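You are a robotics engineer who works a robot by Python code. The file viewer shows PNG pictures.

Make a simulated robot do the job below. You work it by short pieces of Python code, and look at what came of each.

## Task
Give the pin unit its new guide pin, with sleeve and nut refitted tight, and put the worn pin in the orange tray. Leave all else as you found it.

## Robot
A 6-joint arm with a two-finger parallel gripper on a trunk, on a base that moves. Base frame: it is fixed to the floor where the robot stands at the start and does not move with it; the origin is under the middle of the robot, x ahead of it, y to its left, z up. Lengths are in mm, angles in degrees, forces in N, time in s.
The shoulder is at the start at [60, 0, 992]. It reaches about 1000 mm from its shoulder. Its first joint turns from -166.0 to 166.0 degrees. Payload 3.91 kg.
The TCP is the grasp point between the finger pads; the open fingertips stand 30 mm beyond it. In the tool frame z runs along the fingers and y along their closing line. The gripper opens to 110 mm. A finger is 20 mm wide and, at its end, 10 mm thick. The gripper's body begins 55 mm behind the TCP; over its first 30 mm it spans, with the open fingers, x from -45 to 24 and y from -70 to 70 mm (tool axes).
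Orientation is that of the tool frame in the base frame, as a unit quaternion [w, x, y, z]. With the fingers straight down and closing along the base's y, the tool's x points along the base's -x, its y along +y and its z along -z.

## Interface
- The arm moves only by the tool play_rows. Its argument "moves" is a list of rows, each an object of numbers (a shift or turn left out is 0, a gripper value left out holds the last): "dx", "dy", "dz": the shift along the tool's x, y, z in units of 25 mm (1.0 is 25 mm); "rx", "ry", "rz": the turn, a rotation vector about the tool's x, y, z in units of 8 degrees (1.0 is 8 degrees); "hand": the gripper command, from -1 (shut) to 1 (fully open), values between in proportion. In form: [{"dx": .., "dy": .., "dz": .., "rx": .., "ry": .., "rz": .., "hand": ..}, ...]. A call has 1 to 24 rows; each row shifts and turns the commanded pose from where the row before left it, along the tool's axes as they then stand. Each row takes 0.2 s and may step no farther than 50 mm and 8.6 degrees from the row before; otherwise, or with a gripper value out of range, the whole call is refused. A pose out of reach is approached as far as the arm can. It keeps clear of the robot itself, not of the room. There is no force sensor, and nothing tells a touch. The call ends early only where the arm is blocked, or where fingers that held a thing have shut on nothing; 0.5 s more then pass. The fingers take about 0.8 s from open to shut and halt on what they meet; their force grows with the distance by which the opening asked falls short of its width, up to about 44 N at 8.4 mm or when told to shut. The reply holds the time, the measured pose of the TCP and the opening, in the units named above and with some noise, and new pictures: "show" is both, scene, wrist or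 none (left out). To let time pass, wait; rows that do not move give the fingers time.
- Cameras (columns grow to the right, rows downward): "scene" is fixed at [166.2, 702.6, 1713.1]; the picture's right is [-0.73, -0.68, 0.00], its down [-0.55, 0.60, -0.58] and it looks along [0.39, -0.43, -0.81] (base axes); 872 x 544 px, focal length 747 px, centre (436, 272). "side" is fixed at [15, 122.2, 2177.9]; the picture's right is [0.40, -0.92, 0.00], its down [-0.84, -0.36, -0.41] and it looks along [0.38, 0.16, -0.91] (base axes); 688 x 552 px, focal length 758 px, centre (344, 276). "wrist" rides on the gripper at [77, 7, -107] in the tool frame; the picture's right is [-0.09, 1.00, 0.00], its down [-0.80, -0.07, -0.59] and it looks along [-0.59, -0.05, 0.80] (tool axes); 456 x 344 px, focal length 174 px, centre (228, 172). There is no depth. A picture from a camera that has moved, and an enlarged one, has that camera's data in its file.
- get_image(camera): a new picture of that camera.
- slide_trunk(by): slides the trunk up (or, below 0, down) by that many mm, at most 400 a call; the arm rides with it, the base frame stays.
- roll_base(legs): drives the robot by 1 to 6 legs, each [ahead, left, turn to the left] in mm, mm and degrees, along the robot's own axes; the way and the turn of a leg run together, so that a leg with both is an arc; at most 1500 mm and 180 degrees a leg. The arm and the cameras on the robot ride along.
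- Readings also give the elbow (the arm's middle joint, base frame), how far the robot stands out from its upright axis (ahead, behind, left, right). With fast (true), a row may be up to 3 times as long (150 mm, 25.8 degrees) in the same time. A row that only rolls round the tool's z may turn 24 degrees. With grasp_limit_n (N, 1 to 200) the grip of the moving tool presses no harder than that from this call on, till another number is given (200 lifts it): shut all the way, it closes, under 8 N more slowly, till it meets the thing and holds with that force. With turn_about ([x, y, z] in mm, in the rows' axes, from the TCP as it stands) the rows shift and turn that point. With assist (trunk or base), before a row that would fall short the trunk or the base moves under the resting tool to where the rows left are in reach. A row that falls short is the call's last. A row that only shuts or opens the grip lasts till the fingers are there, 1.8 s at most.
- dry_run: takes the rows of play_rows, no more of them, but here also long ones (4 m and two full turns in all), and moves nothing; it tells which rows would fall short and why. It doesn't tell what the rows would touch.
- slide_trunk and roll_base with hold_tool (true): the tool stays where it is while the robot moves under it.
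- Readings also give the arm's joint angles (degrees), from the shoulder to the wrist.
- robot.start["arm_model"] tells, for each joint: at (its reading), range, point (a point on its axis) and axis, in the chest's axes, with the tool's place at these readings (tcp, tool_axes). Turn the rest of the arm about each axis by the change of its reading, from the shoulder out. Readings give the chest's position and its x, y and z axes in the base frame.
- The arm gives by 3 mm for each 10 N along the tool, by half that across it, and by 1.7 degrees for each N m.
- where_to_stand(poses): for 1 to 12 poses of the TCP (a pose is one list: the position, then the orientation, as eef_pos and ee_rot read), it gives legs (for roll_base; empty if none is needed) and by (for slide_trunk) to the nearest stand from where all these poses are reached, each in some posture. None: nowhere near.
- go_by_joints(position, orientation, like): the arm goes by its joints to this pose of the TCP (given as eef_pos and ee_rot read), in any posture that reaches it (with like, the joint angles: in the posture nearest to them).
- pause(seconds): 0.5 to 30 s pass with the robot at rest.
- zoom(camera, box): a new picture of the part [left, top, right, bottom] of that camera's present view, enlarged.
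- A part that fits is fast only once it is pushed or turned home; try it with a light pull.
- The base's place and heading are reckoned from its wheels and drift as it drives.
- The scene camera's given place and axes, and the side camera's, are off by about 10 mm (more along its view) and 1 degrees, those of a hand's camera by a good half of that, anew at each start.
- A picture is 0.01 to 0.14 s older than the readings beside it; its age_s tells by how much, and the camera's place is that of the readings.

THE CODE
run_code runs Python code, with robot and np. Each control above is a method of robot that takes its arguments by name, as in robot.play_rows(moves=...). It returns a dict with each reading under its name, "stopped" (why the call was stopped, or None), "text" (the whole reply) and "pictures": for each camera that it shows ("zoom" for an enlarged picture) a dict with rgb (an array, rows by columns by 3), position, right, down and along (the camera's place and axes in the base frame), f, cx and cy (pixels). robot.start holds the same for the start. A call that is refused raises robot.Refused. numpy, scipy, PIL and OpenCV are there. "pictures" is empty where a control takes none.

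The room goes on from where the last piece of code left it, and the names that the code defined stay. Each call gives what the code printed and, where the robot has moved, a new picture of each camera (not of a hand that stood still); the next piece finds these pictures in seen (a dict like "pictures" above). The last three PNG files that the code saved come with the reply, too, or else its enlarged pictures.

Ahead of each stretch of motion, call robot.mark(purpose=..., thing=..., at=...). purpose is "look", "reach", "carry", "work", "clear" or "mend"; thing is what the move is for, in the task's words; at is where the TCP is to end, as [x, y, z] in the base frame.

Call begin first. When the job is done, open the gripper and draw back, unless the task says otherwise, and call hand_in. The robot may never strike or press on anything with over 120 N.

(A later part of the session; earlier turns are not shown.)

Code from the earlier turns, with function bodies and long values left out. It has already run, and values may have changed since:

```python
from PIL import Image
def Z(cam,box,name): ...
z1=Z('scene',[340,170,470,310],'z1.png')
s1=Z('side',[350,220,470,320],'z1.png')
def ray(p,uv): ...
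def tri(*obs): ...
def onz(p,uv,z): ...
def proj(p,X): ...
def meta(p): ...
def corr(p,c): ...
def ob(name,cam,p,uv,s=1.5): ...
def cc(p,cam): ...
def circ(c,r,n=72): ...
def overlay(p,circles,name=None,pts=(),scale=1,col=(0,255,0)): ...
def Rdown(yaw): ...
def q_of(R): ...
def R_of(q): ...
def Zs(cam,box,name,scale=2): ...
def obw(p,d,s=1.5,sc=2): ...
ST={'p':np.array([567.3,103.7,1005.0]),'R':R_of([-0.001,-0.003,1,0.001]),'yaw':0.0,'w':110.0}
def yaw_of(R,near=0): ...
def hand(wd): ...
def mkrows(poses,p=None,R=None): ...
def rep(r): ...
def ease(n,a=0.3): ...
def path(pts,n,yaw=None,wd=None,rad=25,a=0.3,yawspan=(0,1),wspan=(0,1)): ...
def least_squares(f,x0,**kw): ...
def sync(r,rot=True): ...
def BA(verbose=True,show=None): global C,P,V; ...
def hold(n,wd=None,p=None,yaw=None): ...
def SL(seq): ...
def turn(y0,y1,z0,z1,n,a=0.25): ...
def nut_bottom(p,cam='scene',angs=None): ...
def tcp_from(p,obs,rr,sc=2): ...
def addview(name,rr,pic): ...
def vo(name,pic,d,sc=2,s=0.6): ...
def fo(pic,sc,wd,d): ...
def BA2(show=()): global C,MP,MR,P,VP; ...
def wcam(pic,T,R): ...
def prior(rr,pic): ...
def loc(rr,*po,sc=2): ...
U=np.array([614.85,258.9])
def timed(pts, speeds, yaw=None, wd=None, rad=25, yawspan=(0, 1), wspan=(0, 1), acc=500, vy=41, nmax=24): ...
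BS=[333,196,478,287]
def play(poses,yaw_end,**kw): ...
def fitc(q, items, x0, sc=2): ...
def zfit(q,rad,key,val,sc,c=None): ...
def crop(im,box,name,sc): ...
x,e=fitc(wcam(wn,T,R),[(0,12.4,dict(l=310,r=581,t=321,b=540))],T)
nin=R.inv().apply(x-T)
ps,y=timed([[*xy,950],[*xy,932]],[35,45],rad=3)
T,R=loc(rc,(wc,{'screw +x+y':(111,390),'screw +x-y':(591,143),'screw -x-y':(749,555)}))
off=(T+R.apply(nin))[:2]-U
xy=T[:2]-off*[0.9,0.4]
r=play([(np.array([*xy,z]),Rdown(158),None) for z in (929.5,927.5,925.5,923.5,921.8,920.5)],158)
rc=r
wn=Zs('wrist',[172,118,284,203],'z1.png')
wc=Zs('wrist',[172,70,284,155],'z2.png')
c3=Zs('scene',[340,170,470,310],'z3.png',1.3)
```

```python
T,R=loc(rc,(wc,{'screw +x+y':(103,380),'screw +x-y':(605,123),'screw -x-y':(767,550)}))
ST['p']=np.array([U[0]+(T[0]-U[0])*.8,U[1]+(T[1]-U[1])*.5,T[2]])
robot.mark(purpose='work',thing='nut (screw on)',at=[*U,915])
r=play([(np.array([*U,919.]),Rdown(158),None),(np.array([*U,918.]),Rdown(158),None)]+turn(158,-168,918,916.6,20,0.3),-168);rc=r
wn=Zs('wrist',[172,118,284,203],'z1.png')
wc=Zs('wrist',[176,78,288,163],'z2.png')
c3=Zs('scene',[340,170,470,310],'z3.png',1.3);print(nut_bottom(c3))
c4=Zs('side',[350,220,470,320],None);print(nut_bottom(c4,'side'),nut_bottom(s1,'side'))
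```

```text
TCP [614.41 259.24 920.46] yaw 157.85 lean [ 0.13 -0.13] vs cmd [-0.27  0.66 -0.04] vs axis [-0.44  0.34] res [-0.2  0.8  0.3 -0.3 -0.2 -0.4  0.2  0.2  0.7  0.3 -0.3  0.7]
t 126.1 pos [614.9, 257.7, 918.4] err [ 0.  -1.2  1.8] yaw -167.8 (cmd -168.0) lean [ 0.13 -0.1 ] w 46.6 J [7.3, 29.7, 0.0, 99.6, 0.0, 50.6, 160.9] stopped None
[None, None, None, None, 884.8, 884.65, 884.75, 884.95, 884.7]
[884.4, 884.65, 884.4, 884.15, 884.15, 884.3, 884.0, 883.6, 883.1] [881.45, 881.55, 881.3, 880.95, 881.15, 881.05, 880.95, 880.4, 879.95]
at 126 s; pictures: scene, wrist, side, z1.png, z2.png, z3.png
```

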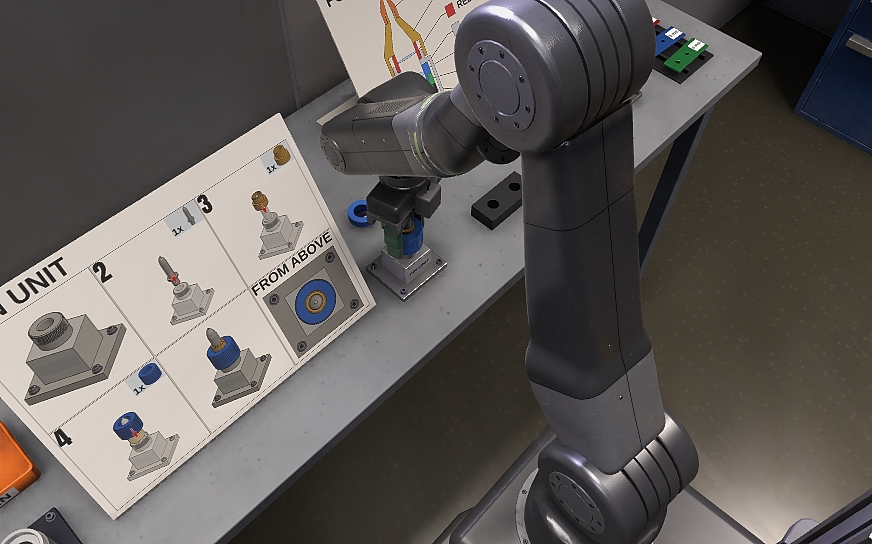

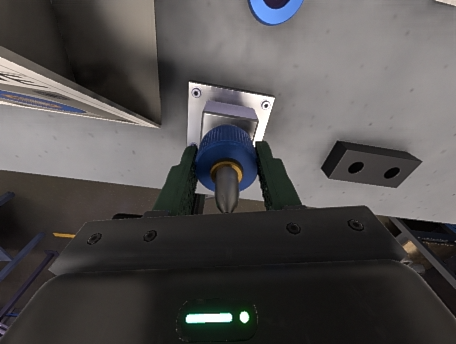

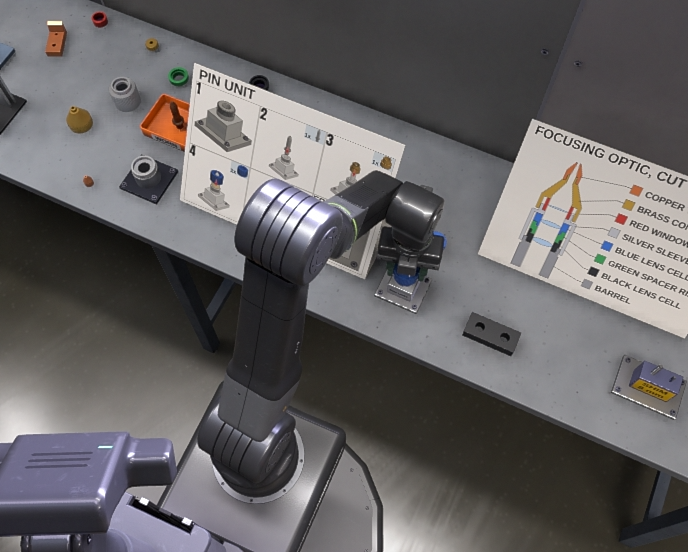

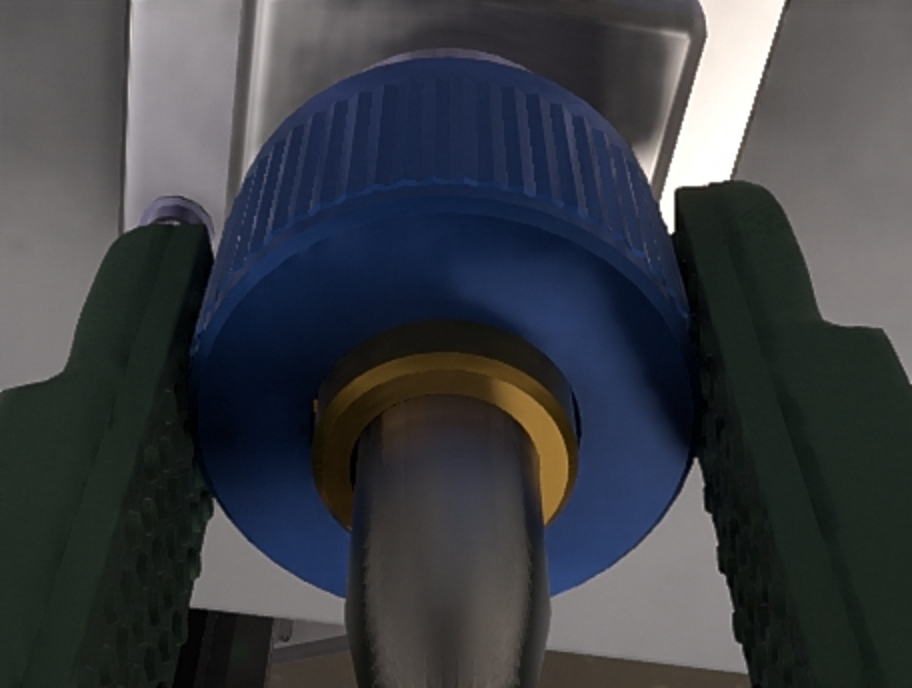

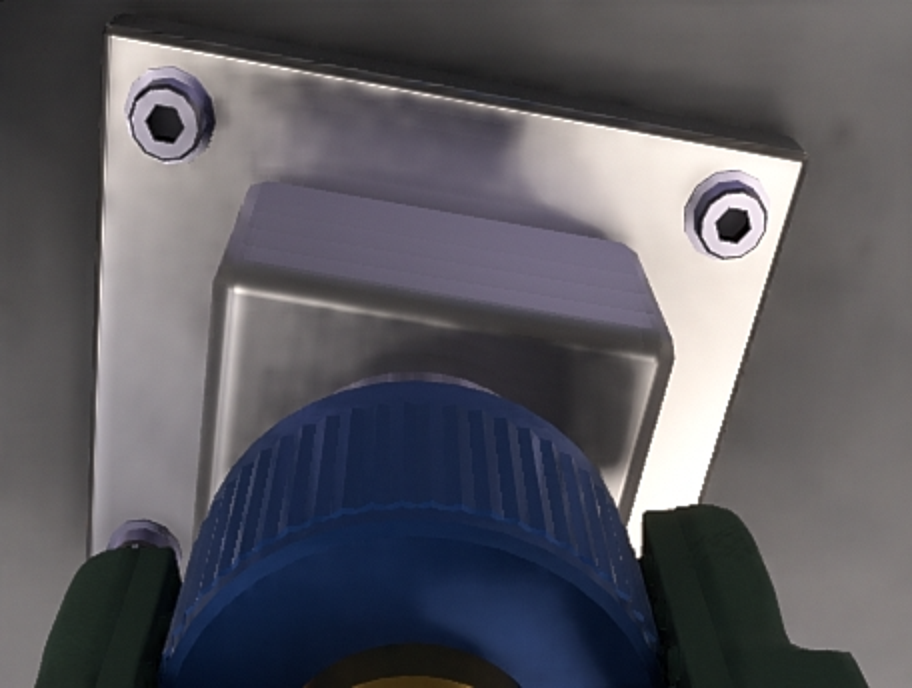

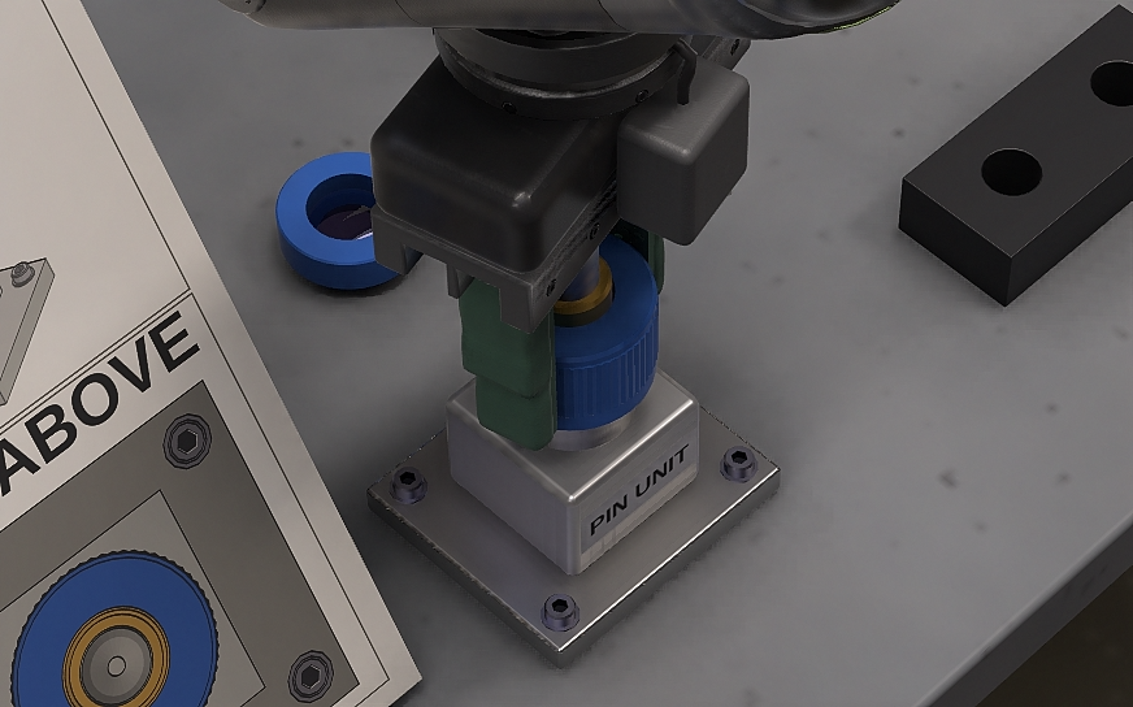

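```python
T,R=loc(rc,(wc,{'screw +x+y':(164,125),'screw +x-y':(733,225)}))
r=play(hold(1,60)+turn(-168,158,916.6,916,17,0.2),158);rb2=r
wb2=Zs('wrist',[172,70,284,155],'z1.png')
print(nut_bottom(Zs('scene',[340,170,470,310],None)))
r=play(hold(1,0)+turn(158,-168,916,914.4,17,0.2),-168);rc=r
wc=Zs('wrist',[176,78,288,163],'z2.png')
c3=Zs('scene',[340,170,470,310],'z3.png',1.3);print(nut_bottom(c3))
c4=Zs('side',[350,220,470,320],None);print(nut_bottom(c4,'side'))
```

```text
TCP [614.59 258.97 918.8 ] yaw -167.43 lean [0.07 0.01] vs cmd [-0.26  0.07  2.2 ] vs axis [-0.26  0.07] res [-0.3  2.5  0.4 -2.6 -0.7 -0.5 -0.1  0.7  0.1  3.4]
t 130.6 pos [615.8, 259.2, 915.8] err [ 0.9  0.3 -0.2] yaw 158.1 (cmd 158.0) lean [ 0.07 -0.25] w 59.6 J [7.1, 30.0, 0.0, 99.7, -0.2, 50.2, -164.6] stopped None
[884.3, 884.6, 884.75, 884.9, 884.9, 884.85, 884.75, 884.85, 884.7]
t 135.0 pos [615.1, 257.2, 913.3] err [ 0.2 -1.7 -1.1] yaw -168.4 (cmd -168.0) lean [0. 0.] w 45.8 J [7.2, 30.2, 0.0, 99.8, -0.2, 49.9, 161.5] stopped None
[None, None, None, 883.4, 883.35, 883.25, 883.4, 883.45, 883.4]
[883.35, 883.3, 883.05, 882.75, 882.95, 882.65, 882.6, 882.3, 881.8]
at 135 s; pictures: scene, wrist, side, z1.png, z2.png, z3.png
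```

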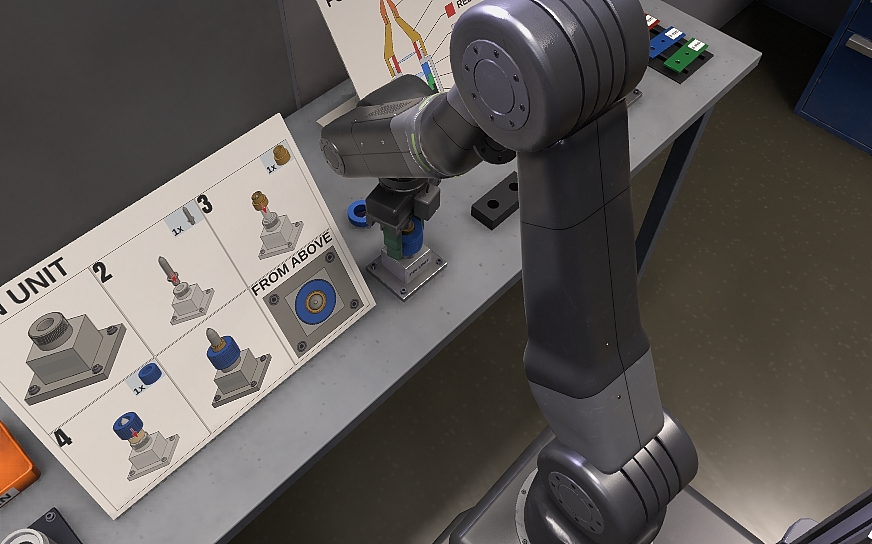

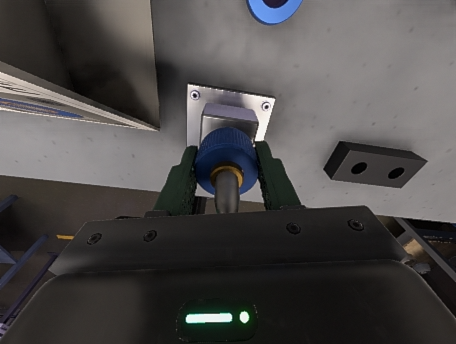

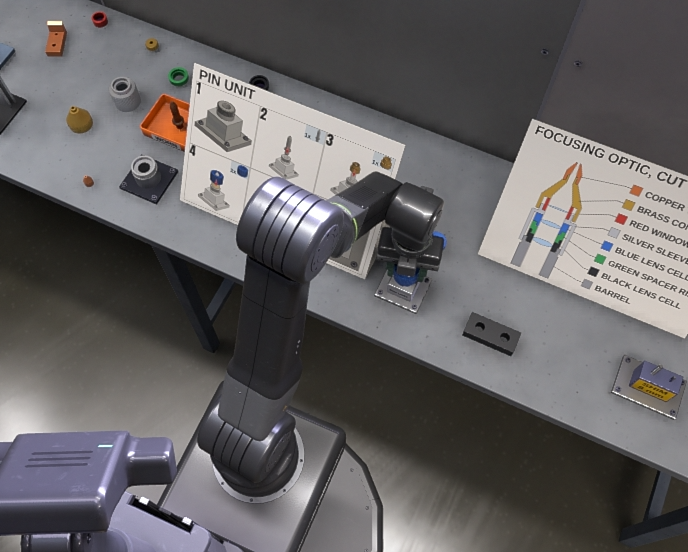

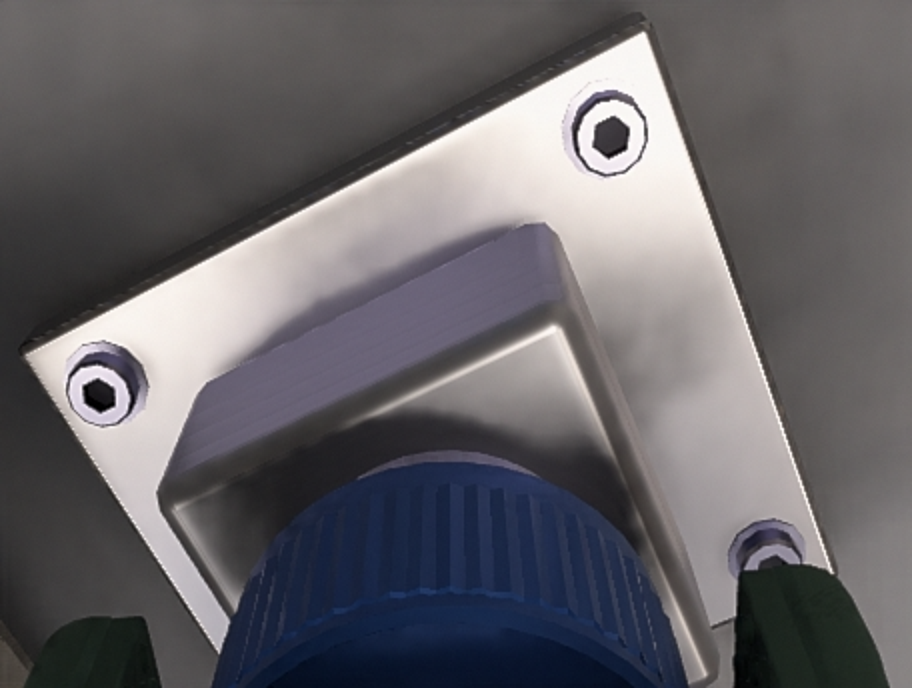

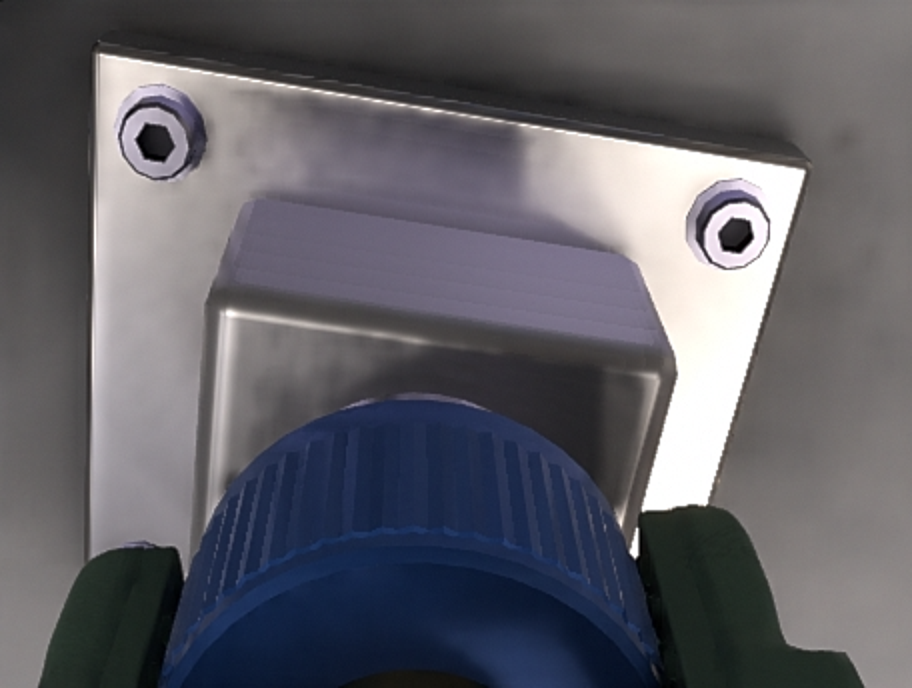

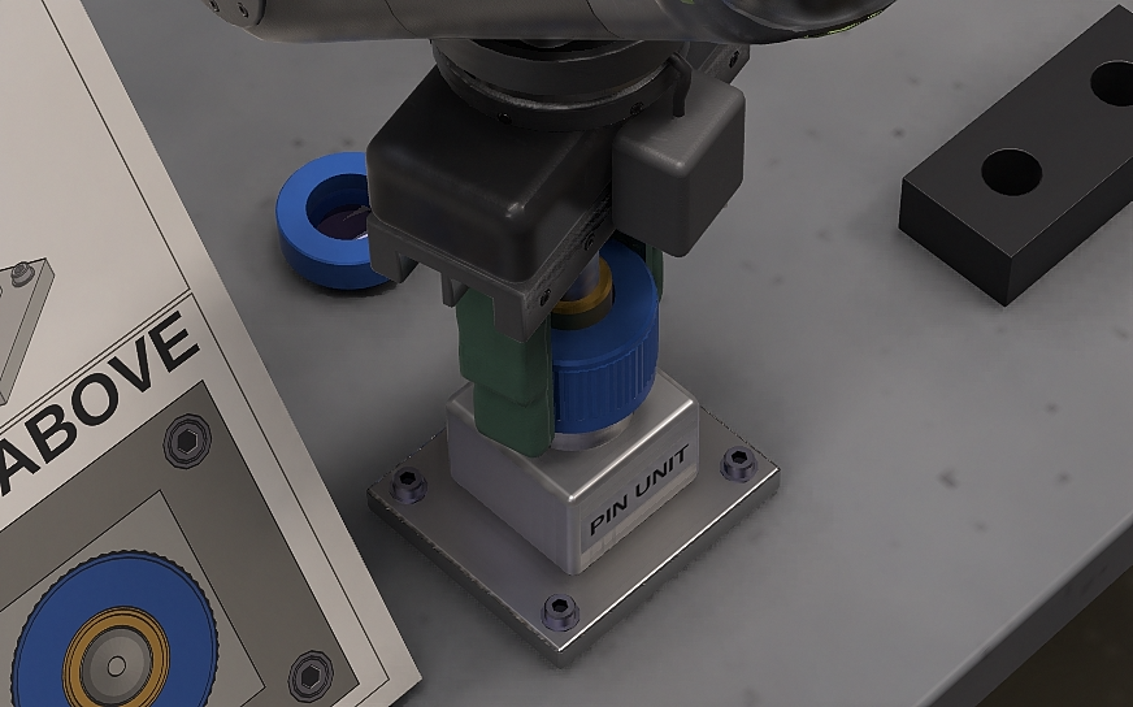

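```python
loc(rb2,(wb2,{'screw +x+y':(99,395),'screw +x-y':(611,136)}))
T,R=loc(rc,(wc,{'screw +x+y':(154,143),'screw +x-y':(736,235)}))
ST['p']=np.array([U[0]+0.5*(T[0]-U[0]),U[1],914.4])
r=play(hold(1,60)+turn(-168,158,914.4,914.2,17,0.2),158);rb2=r
r=play(hold(1,0)+turn(158,-168,914.2,912.8,17,0.2),-168);rc=r
wc=Zs('wrist',[176,78,288,163],'z2.png')
c3=Zs('scene',[340,170,470,310],'z3.png',1.3);print(nut_bottom(c3),nut_bottom(z1))
c4=Zs('side',[350,220,470,320],None);print(nut_bottom(c4,'side'),nut_bottom(s1,'side'))
```

```text
TCP [615.28 259.22 916.41] yaw 158.05 lean [ 0.  -0.2] vs cmd [0.43 0.32 2.01] vs axis [0.43 0.32] res [ 0.   0.1 -0.  -0.  -0.6 -0.   0.1  0.   0.1  0.1]
TCP [615.25 258.89 914.19] yaw -168.11 lean [-0.02 -0.  ] vs cmd [ 0.4  -0.01 -0.21] vs axis [ 0.4  -0.01] res [-0.2  1.3  0.1 -1.3  0.1  0.5 -0.2  0.5 -0.   1.8]
t 139.6 pos [614.4, 258.7, 914.2] err [-0.5 -0.2  0. ] yaw 158.1 (cmd 158.0) lean [-0.22  0.04] w 60.1 J [7.4, 30.2, 0.0, 99.6, 0.1, 50.2, -165.2] stopped None
t 144.0 pos [613.8, 258.2, 913.4] err [-1.1 -0.7  0.6] yaw -168.1 (cmd -168.0) lean [0. 0.] w 46.4 J [7.3, 30.2, 0.0, 99.9, 0.0, 49.8, 161.2] stopped None
[None, None, None, None, 882.0, 881.95, 882.05, 882.05, 882.0] [881.4, 881.5, 881.6, 881.7, 881.6, 881.6, 881.65, 881.65, 881.65]
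[881.65, 881.9, 881.5, 881.25, 881.5, 881.45, 881.15, 880.85, 880.55] [881.45, 881.55, 881.3, 880.95, 881.15, 881.05, 880.95, 880.4, 879.95]
at 144 s; pictures: scene, wrist, side, z2.png, z3.png
```

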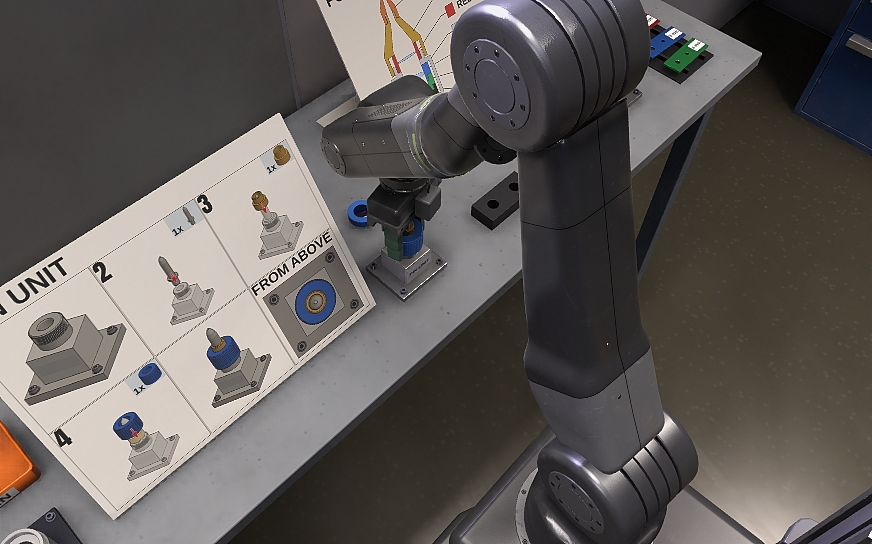

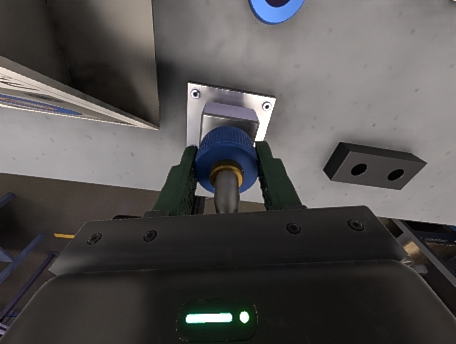

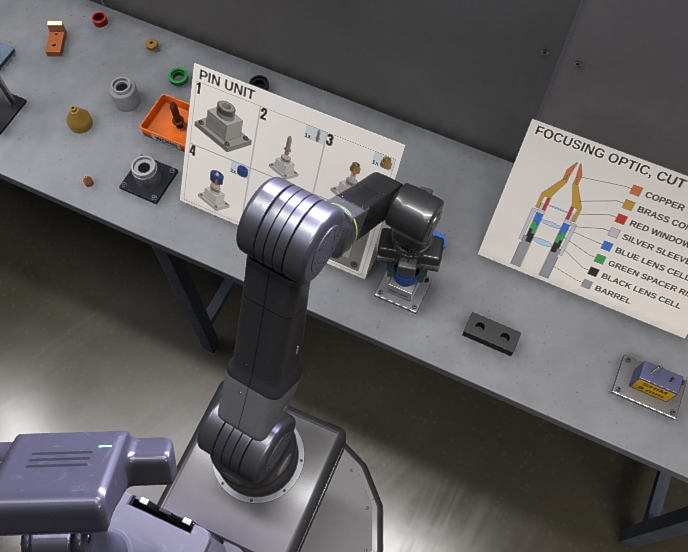

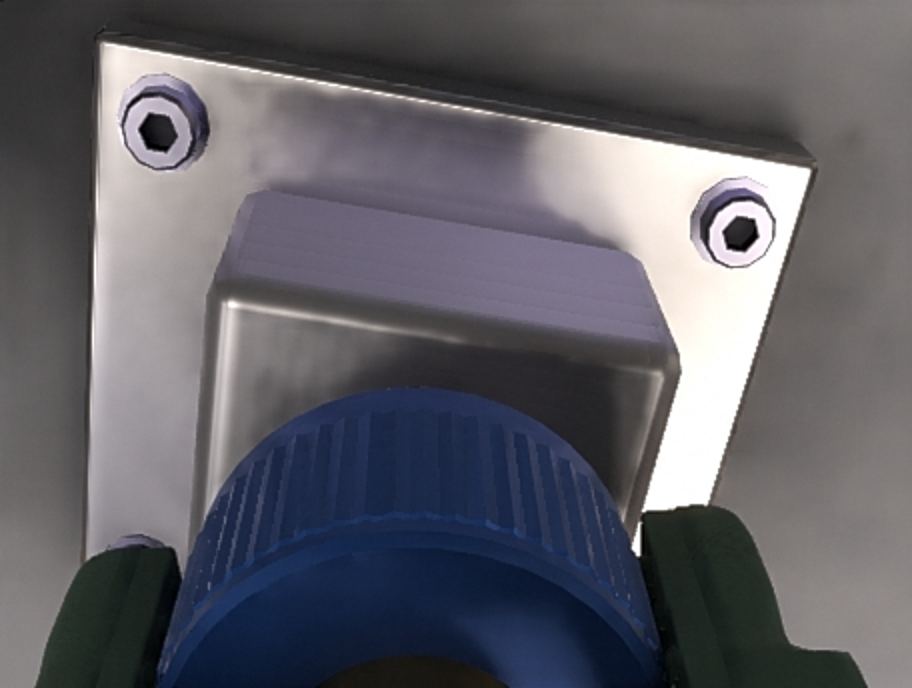

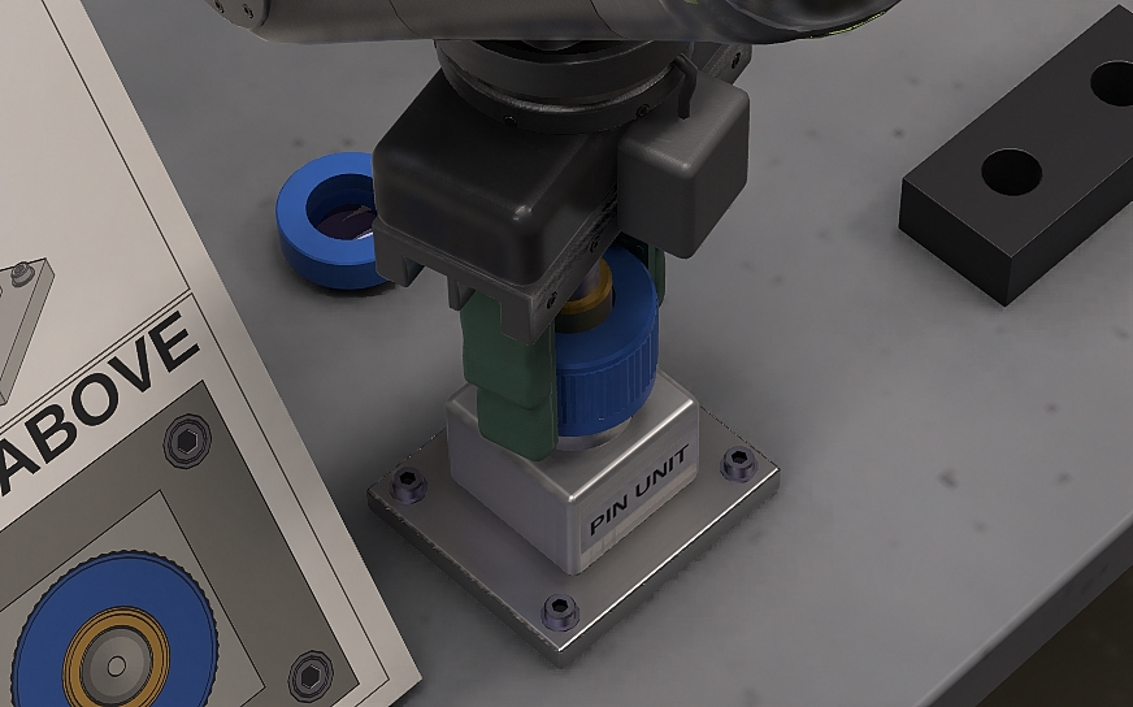

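```python
T,R=loc(rc,(wc,{'screw +x+y':(158,133),'screw +x-y':(741,233)}))
ST['p']=np.array([U[0]+0.5*(T[0]-U[0]),U[1],912.8])
robot.mark(purpose='work',thing='nut (tighten)',at=[*U,912])
r=play(hold(1,60)+turn(-168,15,912.8,912.8,11,0.3),15);rb2=r
r=play(hold(1,0)+turn(15,-65,912.8,912.4,7,0.4),-65)
KB=[189,120,265,177]
k0=Zs('wrist',KB,None);a0=Zs('scene',BS,None)
r=play(turn(-65,-95,912.4,912.3,5,0.3),-95);rc=r
k1=Zs('wrist',KB,None);a1=Zs('scene',BS,None)
Image.fromarray(np.vstack([k0['rgb'][20:220],k1['rgb'][20:220]])).resize((1140,1000),Image.BICUBIC).save('z1.png')
wc=Zs('wrist',[172,72,284,157],'z2.png')
c3=Zs('scene',[340,170,470,310],'z3.png',1.3);print(nut_bottom(c3),nut_bottom(z1))
```

```text
TCP [614.38 259.01 913.81] yaw -167.65 lean [-0.01  0.06] vs cmd [-0.47  0.11  1.01] vs axis [-0.47  0.11] res [-0.6  2.6  0.6 -2.7  0.8 -0.1  0.4  0.9 -0.2  3.7]
t 147.4 pos [615.1, 257.6, 913.4] err [ 0.2 -1.3  0.6] yaw 14.9 (cmd 15.0) lean [0.08 0.24] w 60.6 J [7.3, 30.3, 0.0, 99.6, 0.3, 50.0, -22.1] stopped None
t 149.8 pos [615.2, 257.2, 912.5] err [ 0.4 -1.7  0.1] yaw -65.3 (cmd -65.0) lean [ 0.13 -0.22] w 46.2 J [7.3, 30.3, 0.0, 100.0, -0.2, 49.5, 58.5] stopped None
t 151.1 pos [615.0, 257.1, 912.4] err [ 0.1 -1.8  0.1] yaw -95.2 (cmd -95.0) lean [-0.01 -0.16] w 46.2 J [7.2, 30.4, 0.0, 99.9, -0.2, 49.6, 88.3] stopped None
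[881.35, 881.45, 881.5, 881.75, 881.6, 881.5, 881.35, None, None] [881.4, 881.5, 881.6, 881.7, 881.6, 881.6, 881.65, 881.65, 881.65]
at 151 s; pictures: scene, wrist, side, z1.png, z2.png, z3.png
```

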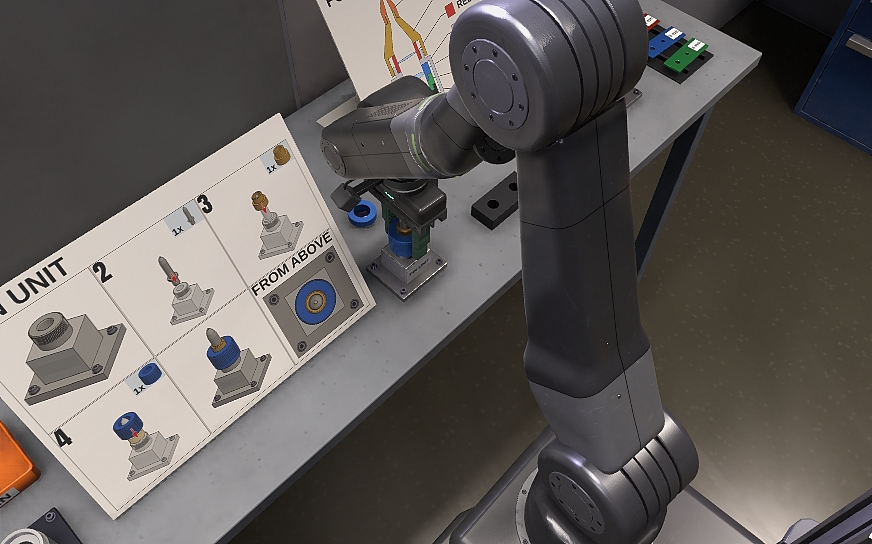

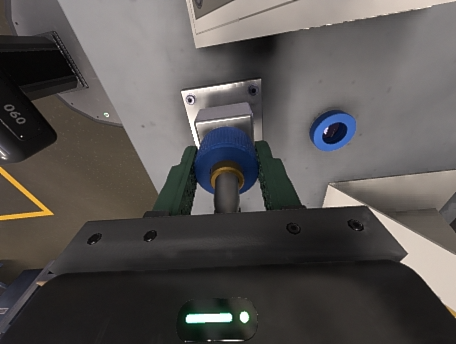

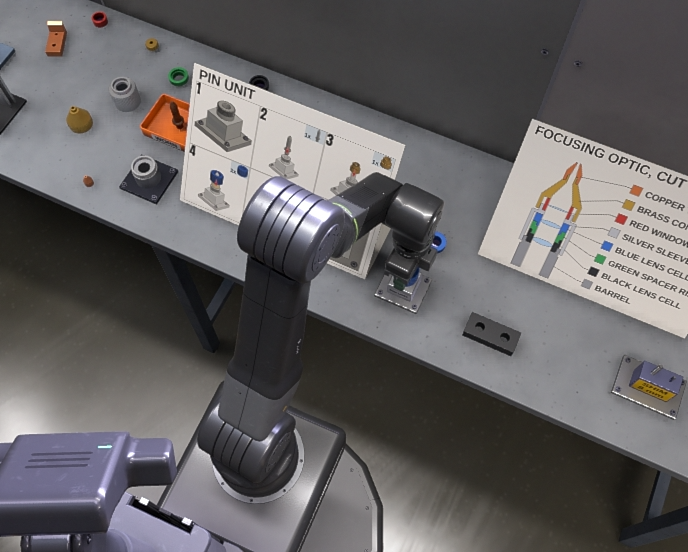

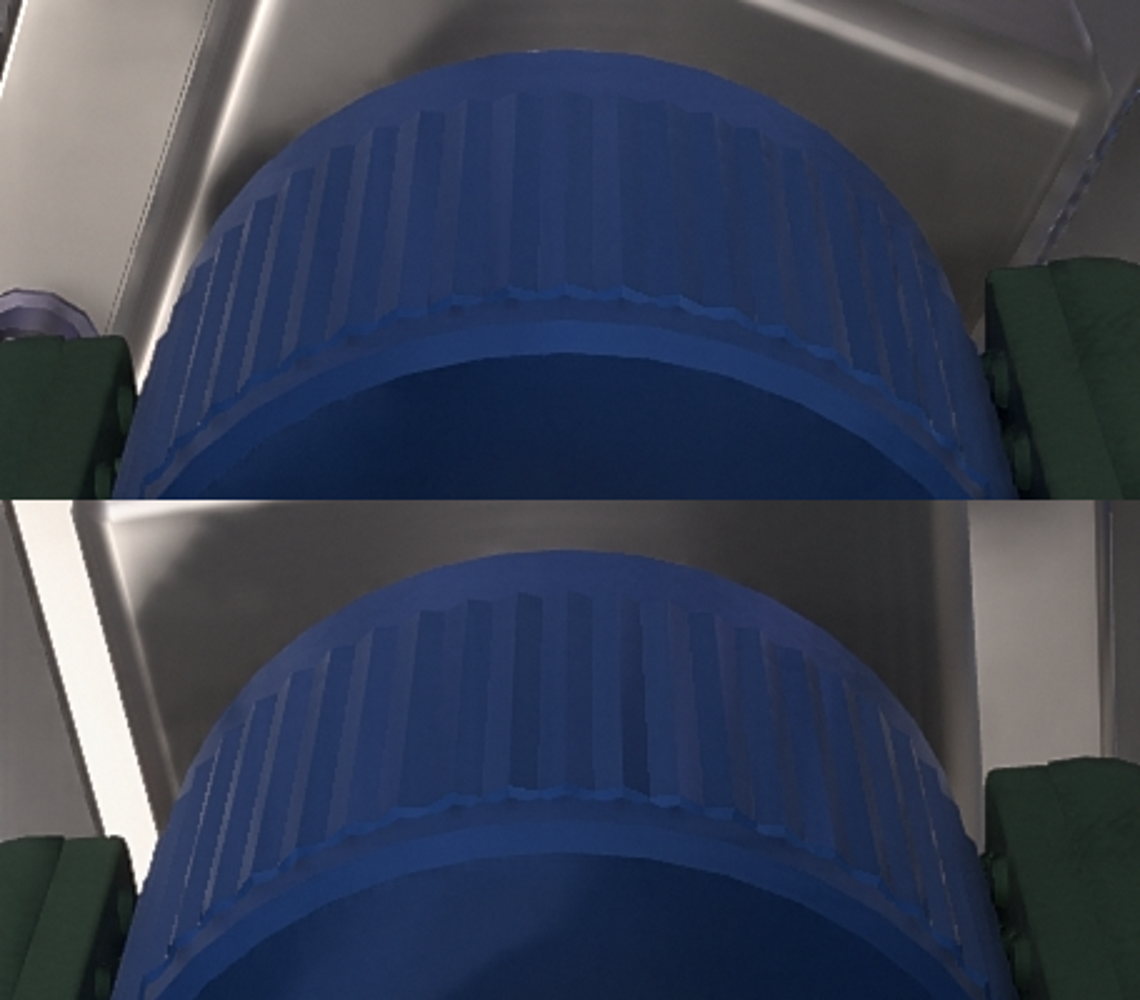

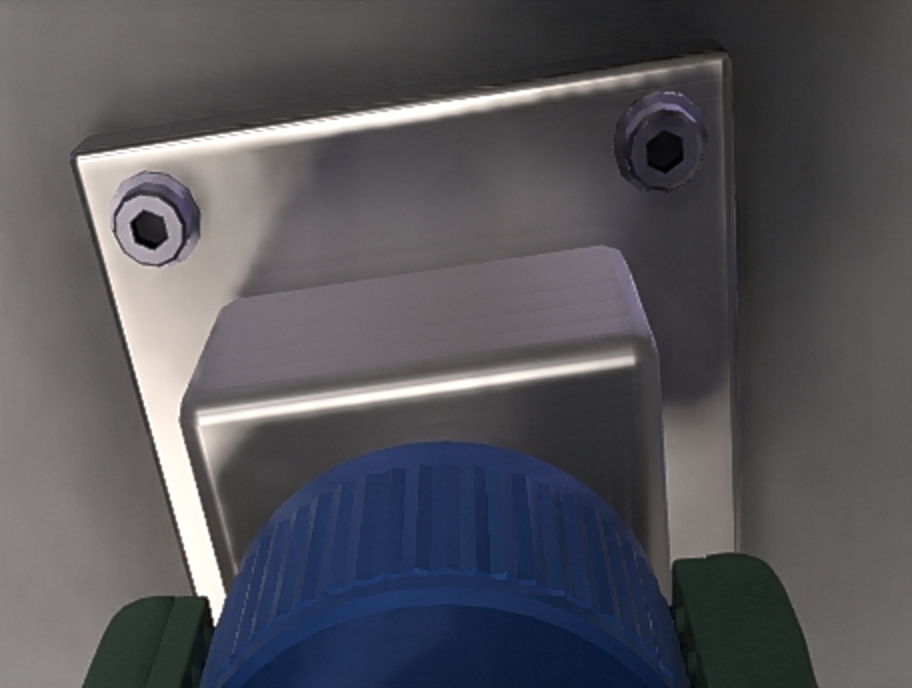

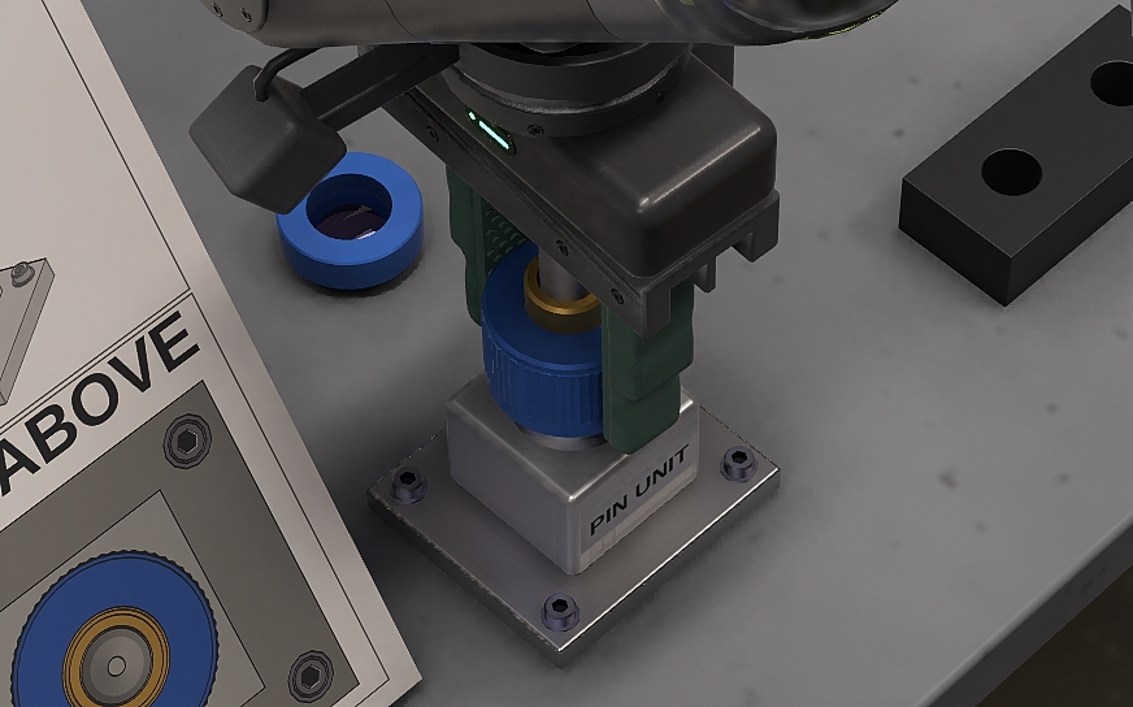

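```python
r=play(turn(-95,-110,912.3,912.25,3,0.3),-110);rc=r
k2=Zs('wrist',KB,None)
Image.fromarray(np.vstack([k1['rgb'][20:220],k2['rgb'][20:220]])).resize((1140,1000),Image.BICUBIC).save('z1.png')
print(r['text'])
c3=Zs('scene',[340,170,470,310],None);print(nut_bottom(c3))
```

```text
t 152.2 pos [614.9, 257.1, 912.4] err [ 0.  -1.8  0.1] yaw -109.4 (cmd -110.0) lean [-0.03 -0.16] w 46.2 J [7.2, 30.4, 0.0, 99.9, -0.2, 49.7, 102.6] stopped None
time_s: 152.2
eef_pos: [614.9, 257.1, 912.4]
ee_rot: [0.001, 0.816, 0.578, -0.001]
grip_width: 46.2
joint angles: [7.2, 30.4, 0.0, 99.9, -0.2, 49.7, 102.6]
elbow: [382.2, 351.1, 1388.2]
joints allow a turn about the tool's z of: [70.0, -270.0]
trunk travel left (down, up): [-407.0, 133.0]
robot x, y, heading: [148.5, 377.9, 0.7]
stands out: [527.0, 280.0, 280.0, 280.0]
chest position: [148.9, 372.3, 992.4]
chest axes: [[1.0, 0.0063, -0.0008], [-0.0063, 1.0, 0.0004], [0.0008, -0.0004, 1.0]]
[881.4, 881.4, 881.6, 881.7, 881.6, None, None, None, None]
at 152 s; pictures: scene, wrist, side, z1.png
```

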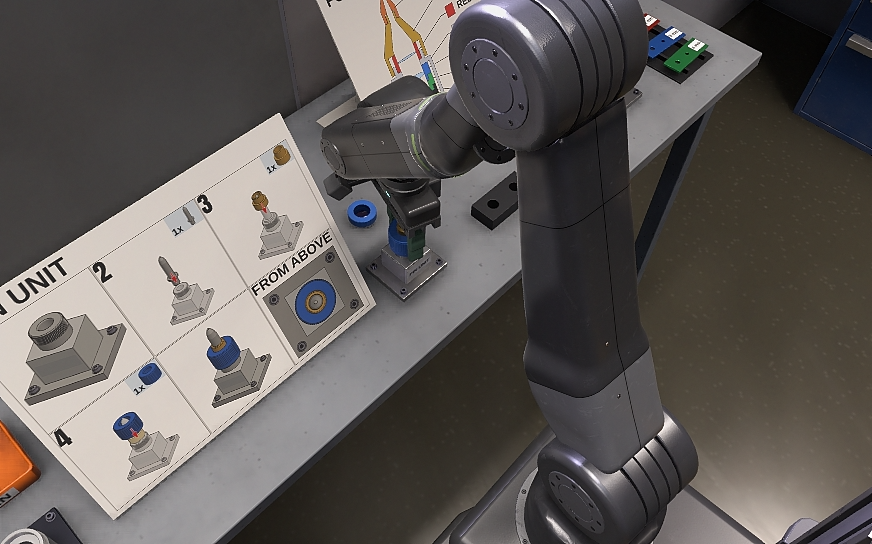

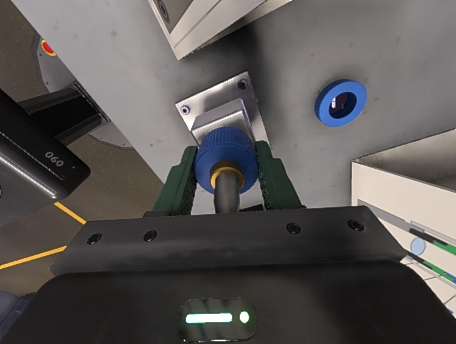

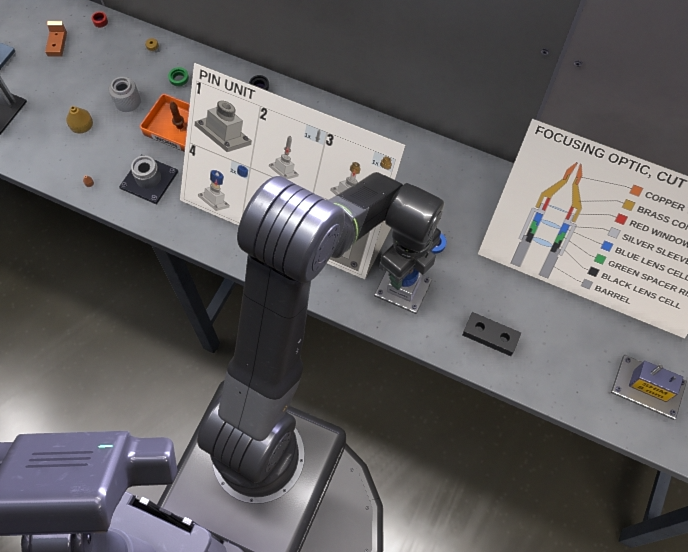

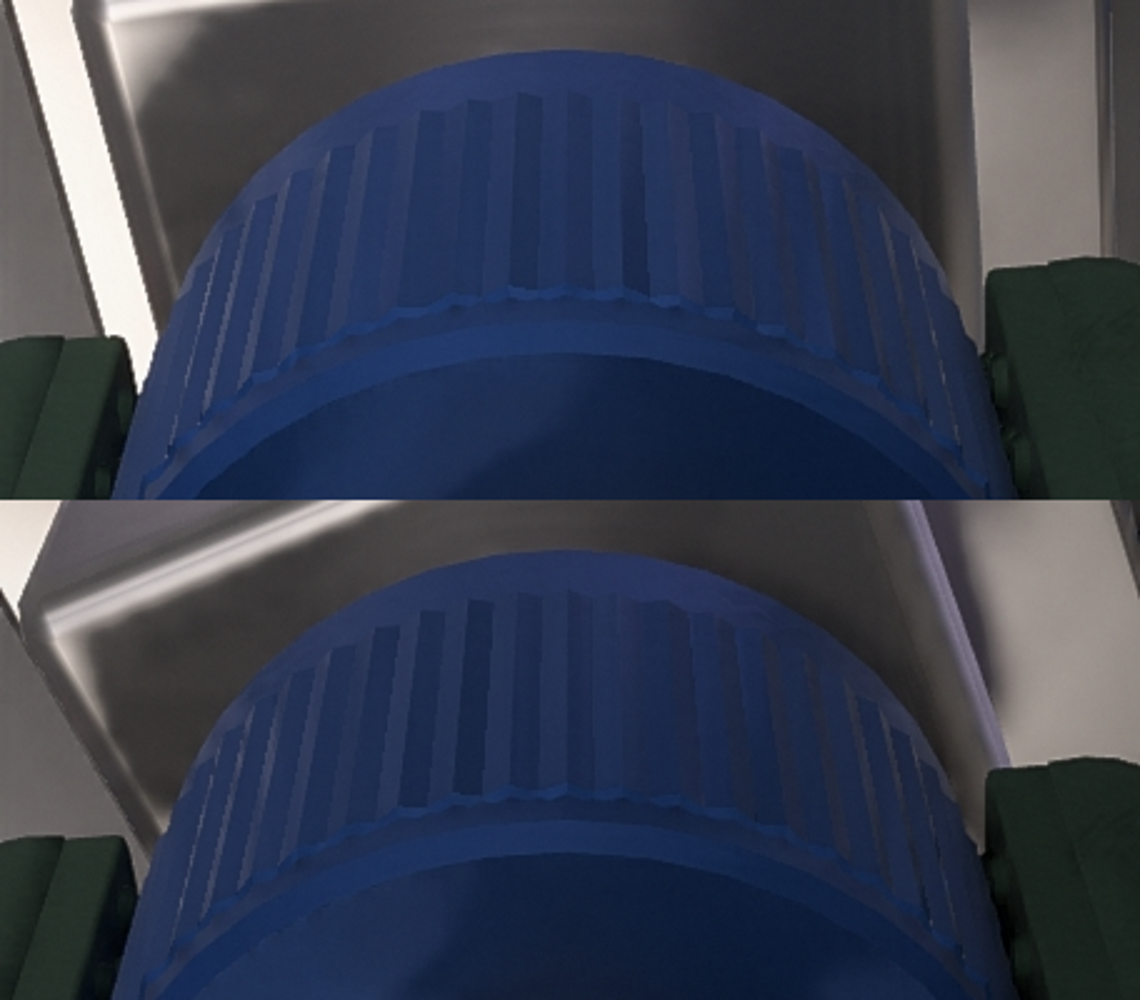

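```python
r=play(turn(-110,-119,912.25,912.2,3,0.3),-119);rc=r
k3=Zs('wrist',KB,None)
Image.fromarray(np.vstack([k2['rgb'][20:220],k3['rgb'][20:220]])).resize((1140,1000),Image.BICUBIC).save('z1.png')
c3=Zs('scene',[340,170,470,310],None);print(nut_bottom(c3))
```

```text
t 153.2 pos [614.8, 257.2, 912.3] err [-0.1 -1.7  0.1] yaw -117.7 (cmd -119.0) lean [-0.04 -0.16] w 46.2 J [7.2, 30.4, 0.0, 99.9, -0.2, 49.7, 111.0] stopped None
[881.35, 881.5, 881.55, 881.65, None, None, None, None, None]
at 153 s; pictures: scene, wrist, side, z1.png
```

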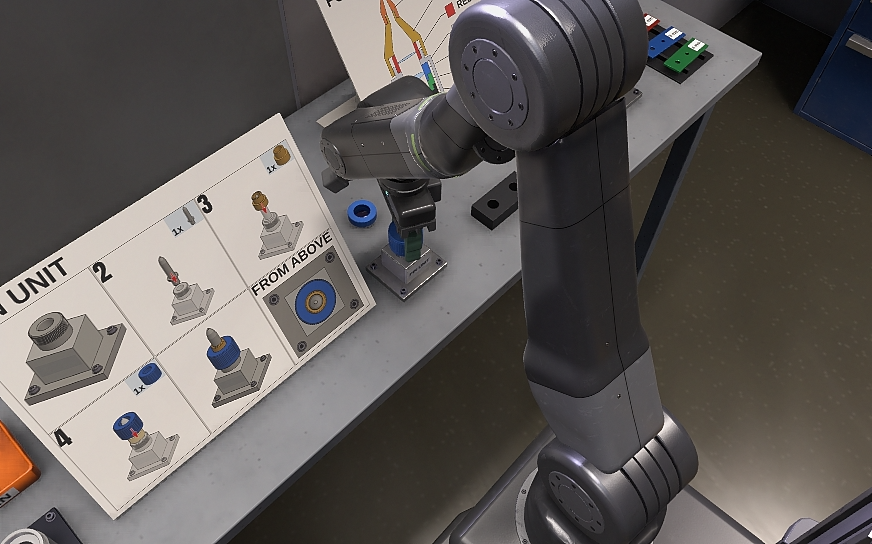

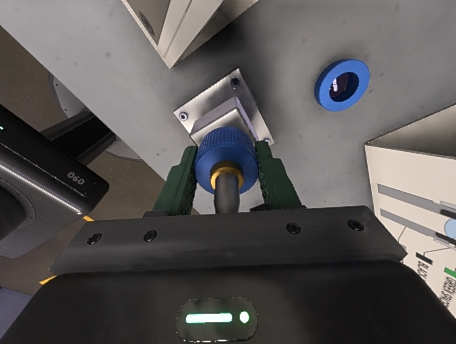

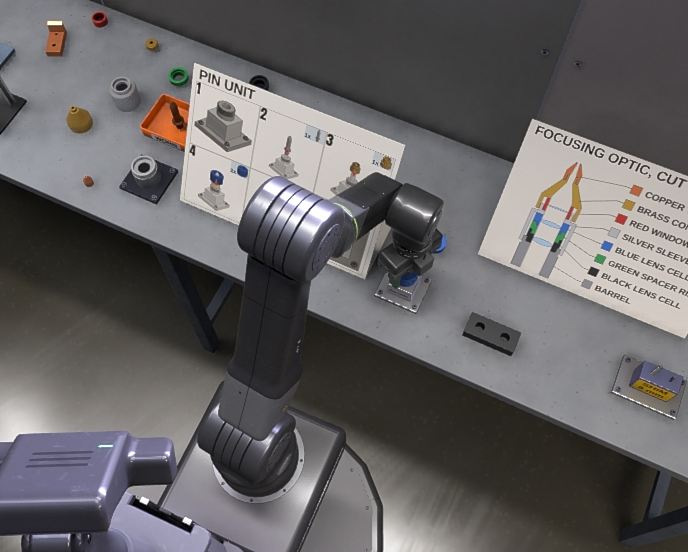

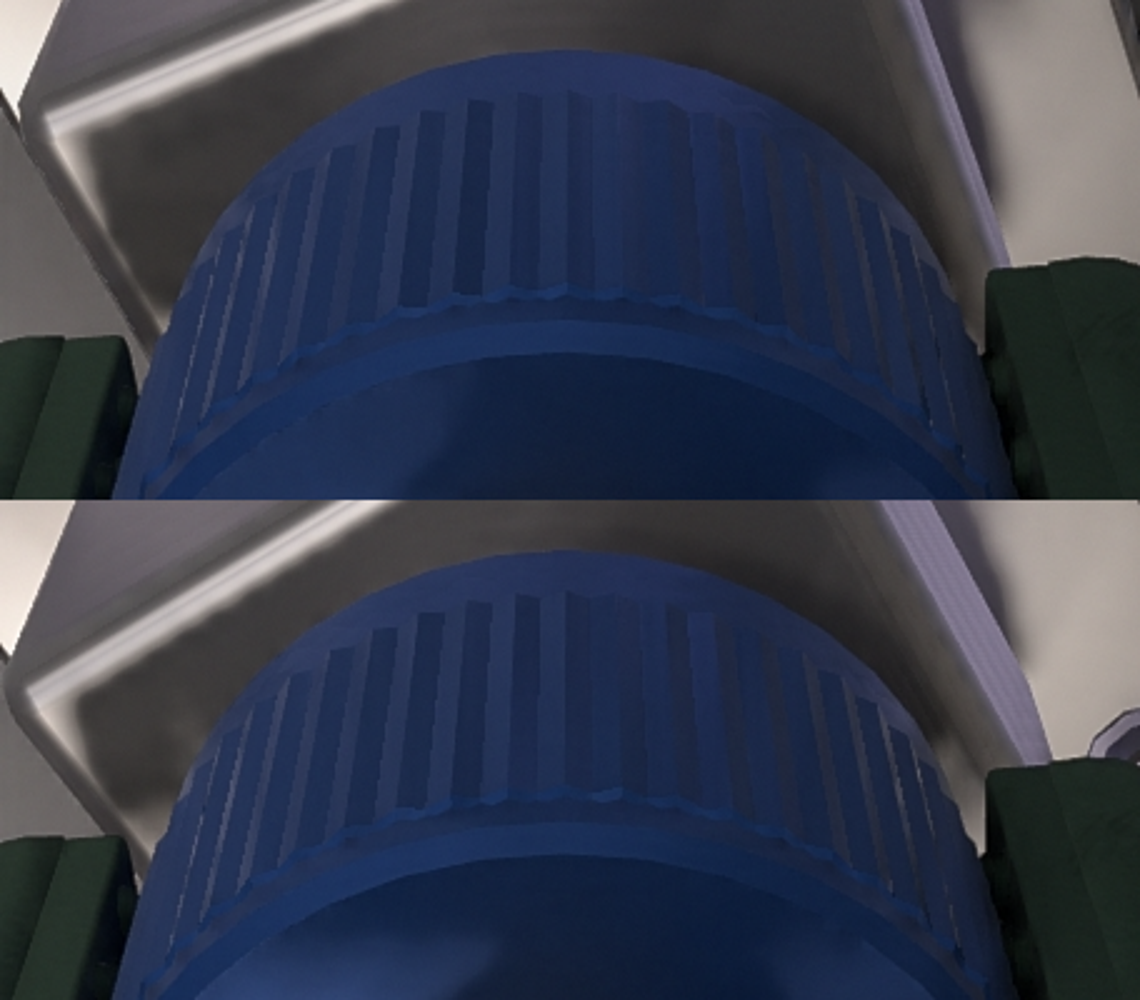

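```python
r=play(turn(-119,-128,912.2,912.15,3,0.3),-128);rc=r
k4=Zs('wrist',KB,None)
Image.fromarray(np.vstack([k3['rgb'][20:220],k4['rgb'][20:220]])).resize((1140,1000),Image.BICUBIC).save('z1.png')
c3=Zs('scene',[340,170,470,310],None);print(nut_bottom(c3))
c4=Zs('side',[350,220,470,320],None);print(nut_bottom(c4,'side'),nut_bottom(s1,'side'))
```

```text
t 154.1 pos [613.5, 256.8, 912.4] err [-1.4 -2.1  0.2] yaw -126.7 (cmd -128.0) lean [0. 0.] w 47.3 J [7.3, 30.4, 0.0, 99.9, 0.0, 49.6, 119.7] stopped None
[881.4, 881.45, 881.5, None, None, None, None, None, None]
[None, None, 880.95, 880.75, 880.8, 880.9, 880.75, 880.35, 879.85] [881.45, 881.55, 881.3, 880.95, 881.15, 881.05, 880.95, 880.4, 879.95]
at 154 s; pictures: scene, wrist, side, z1.png
```

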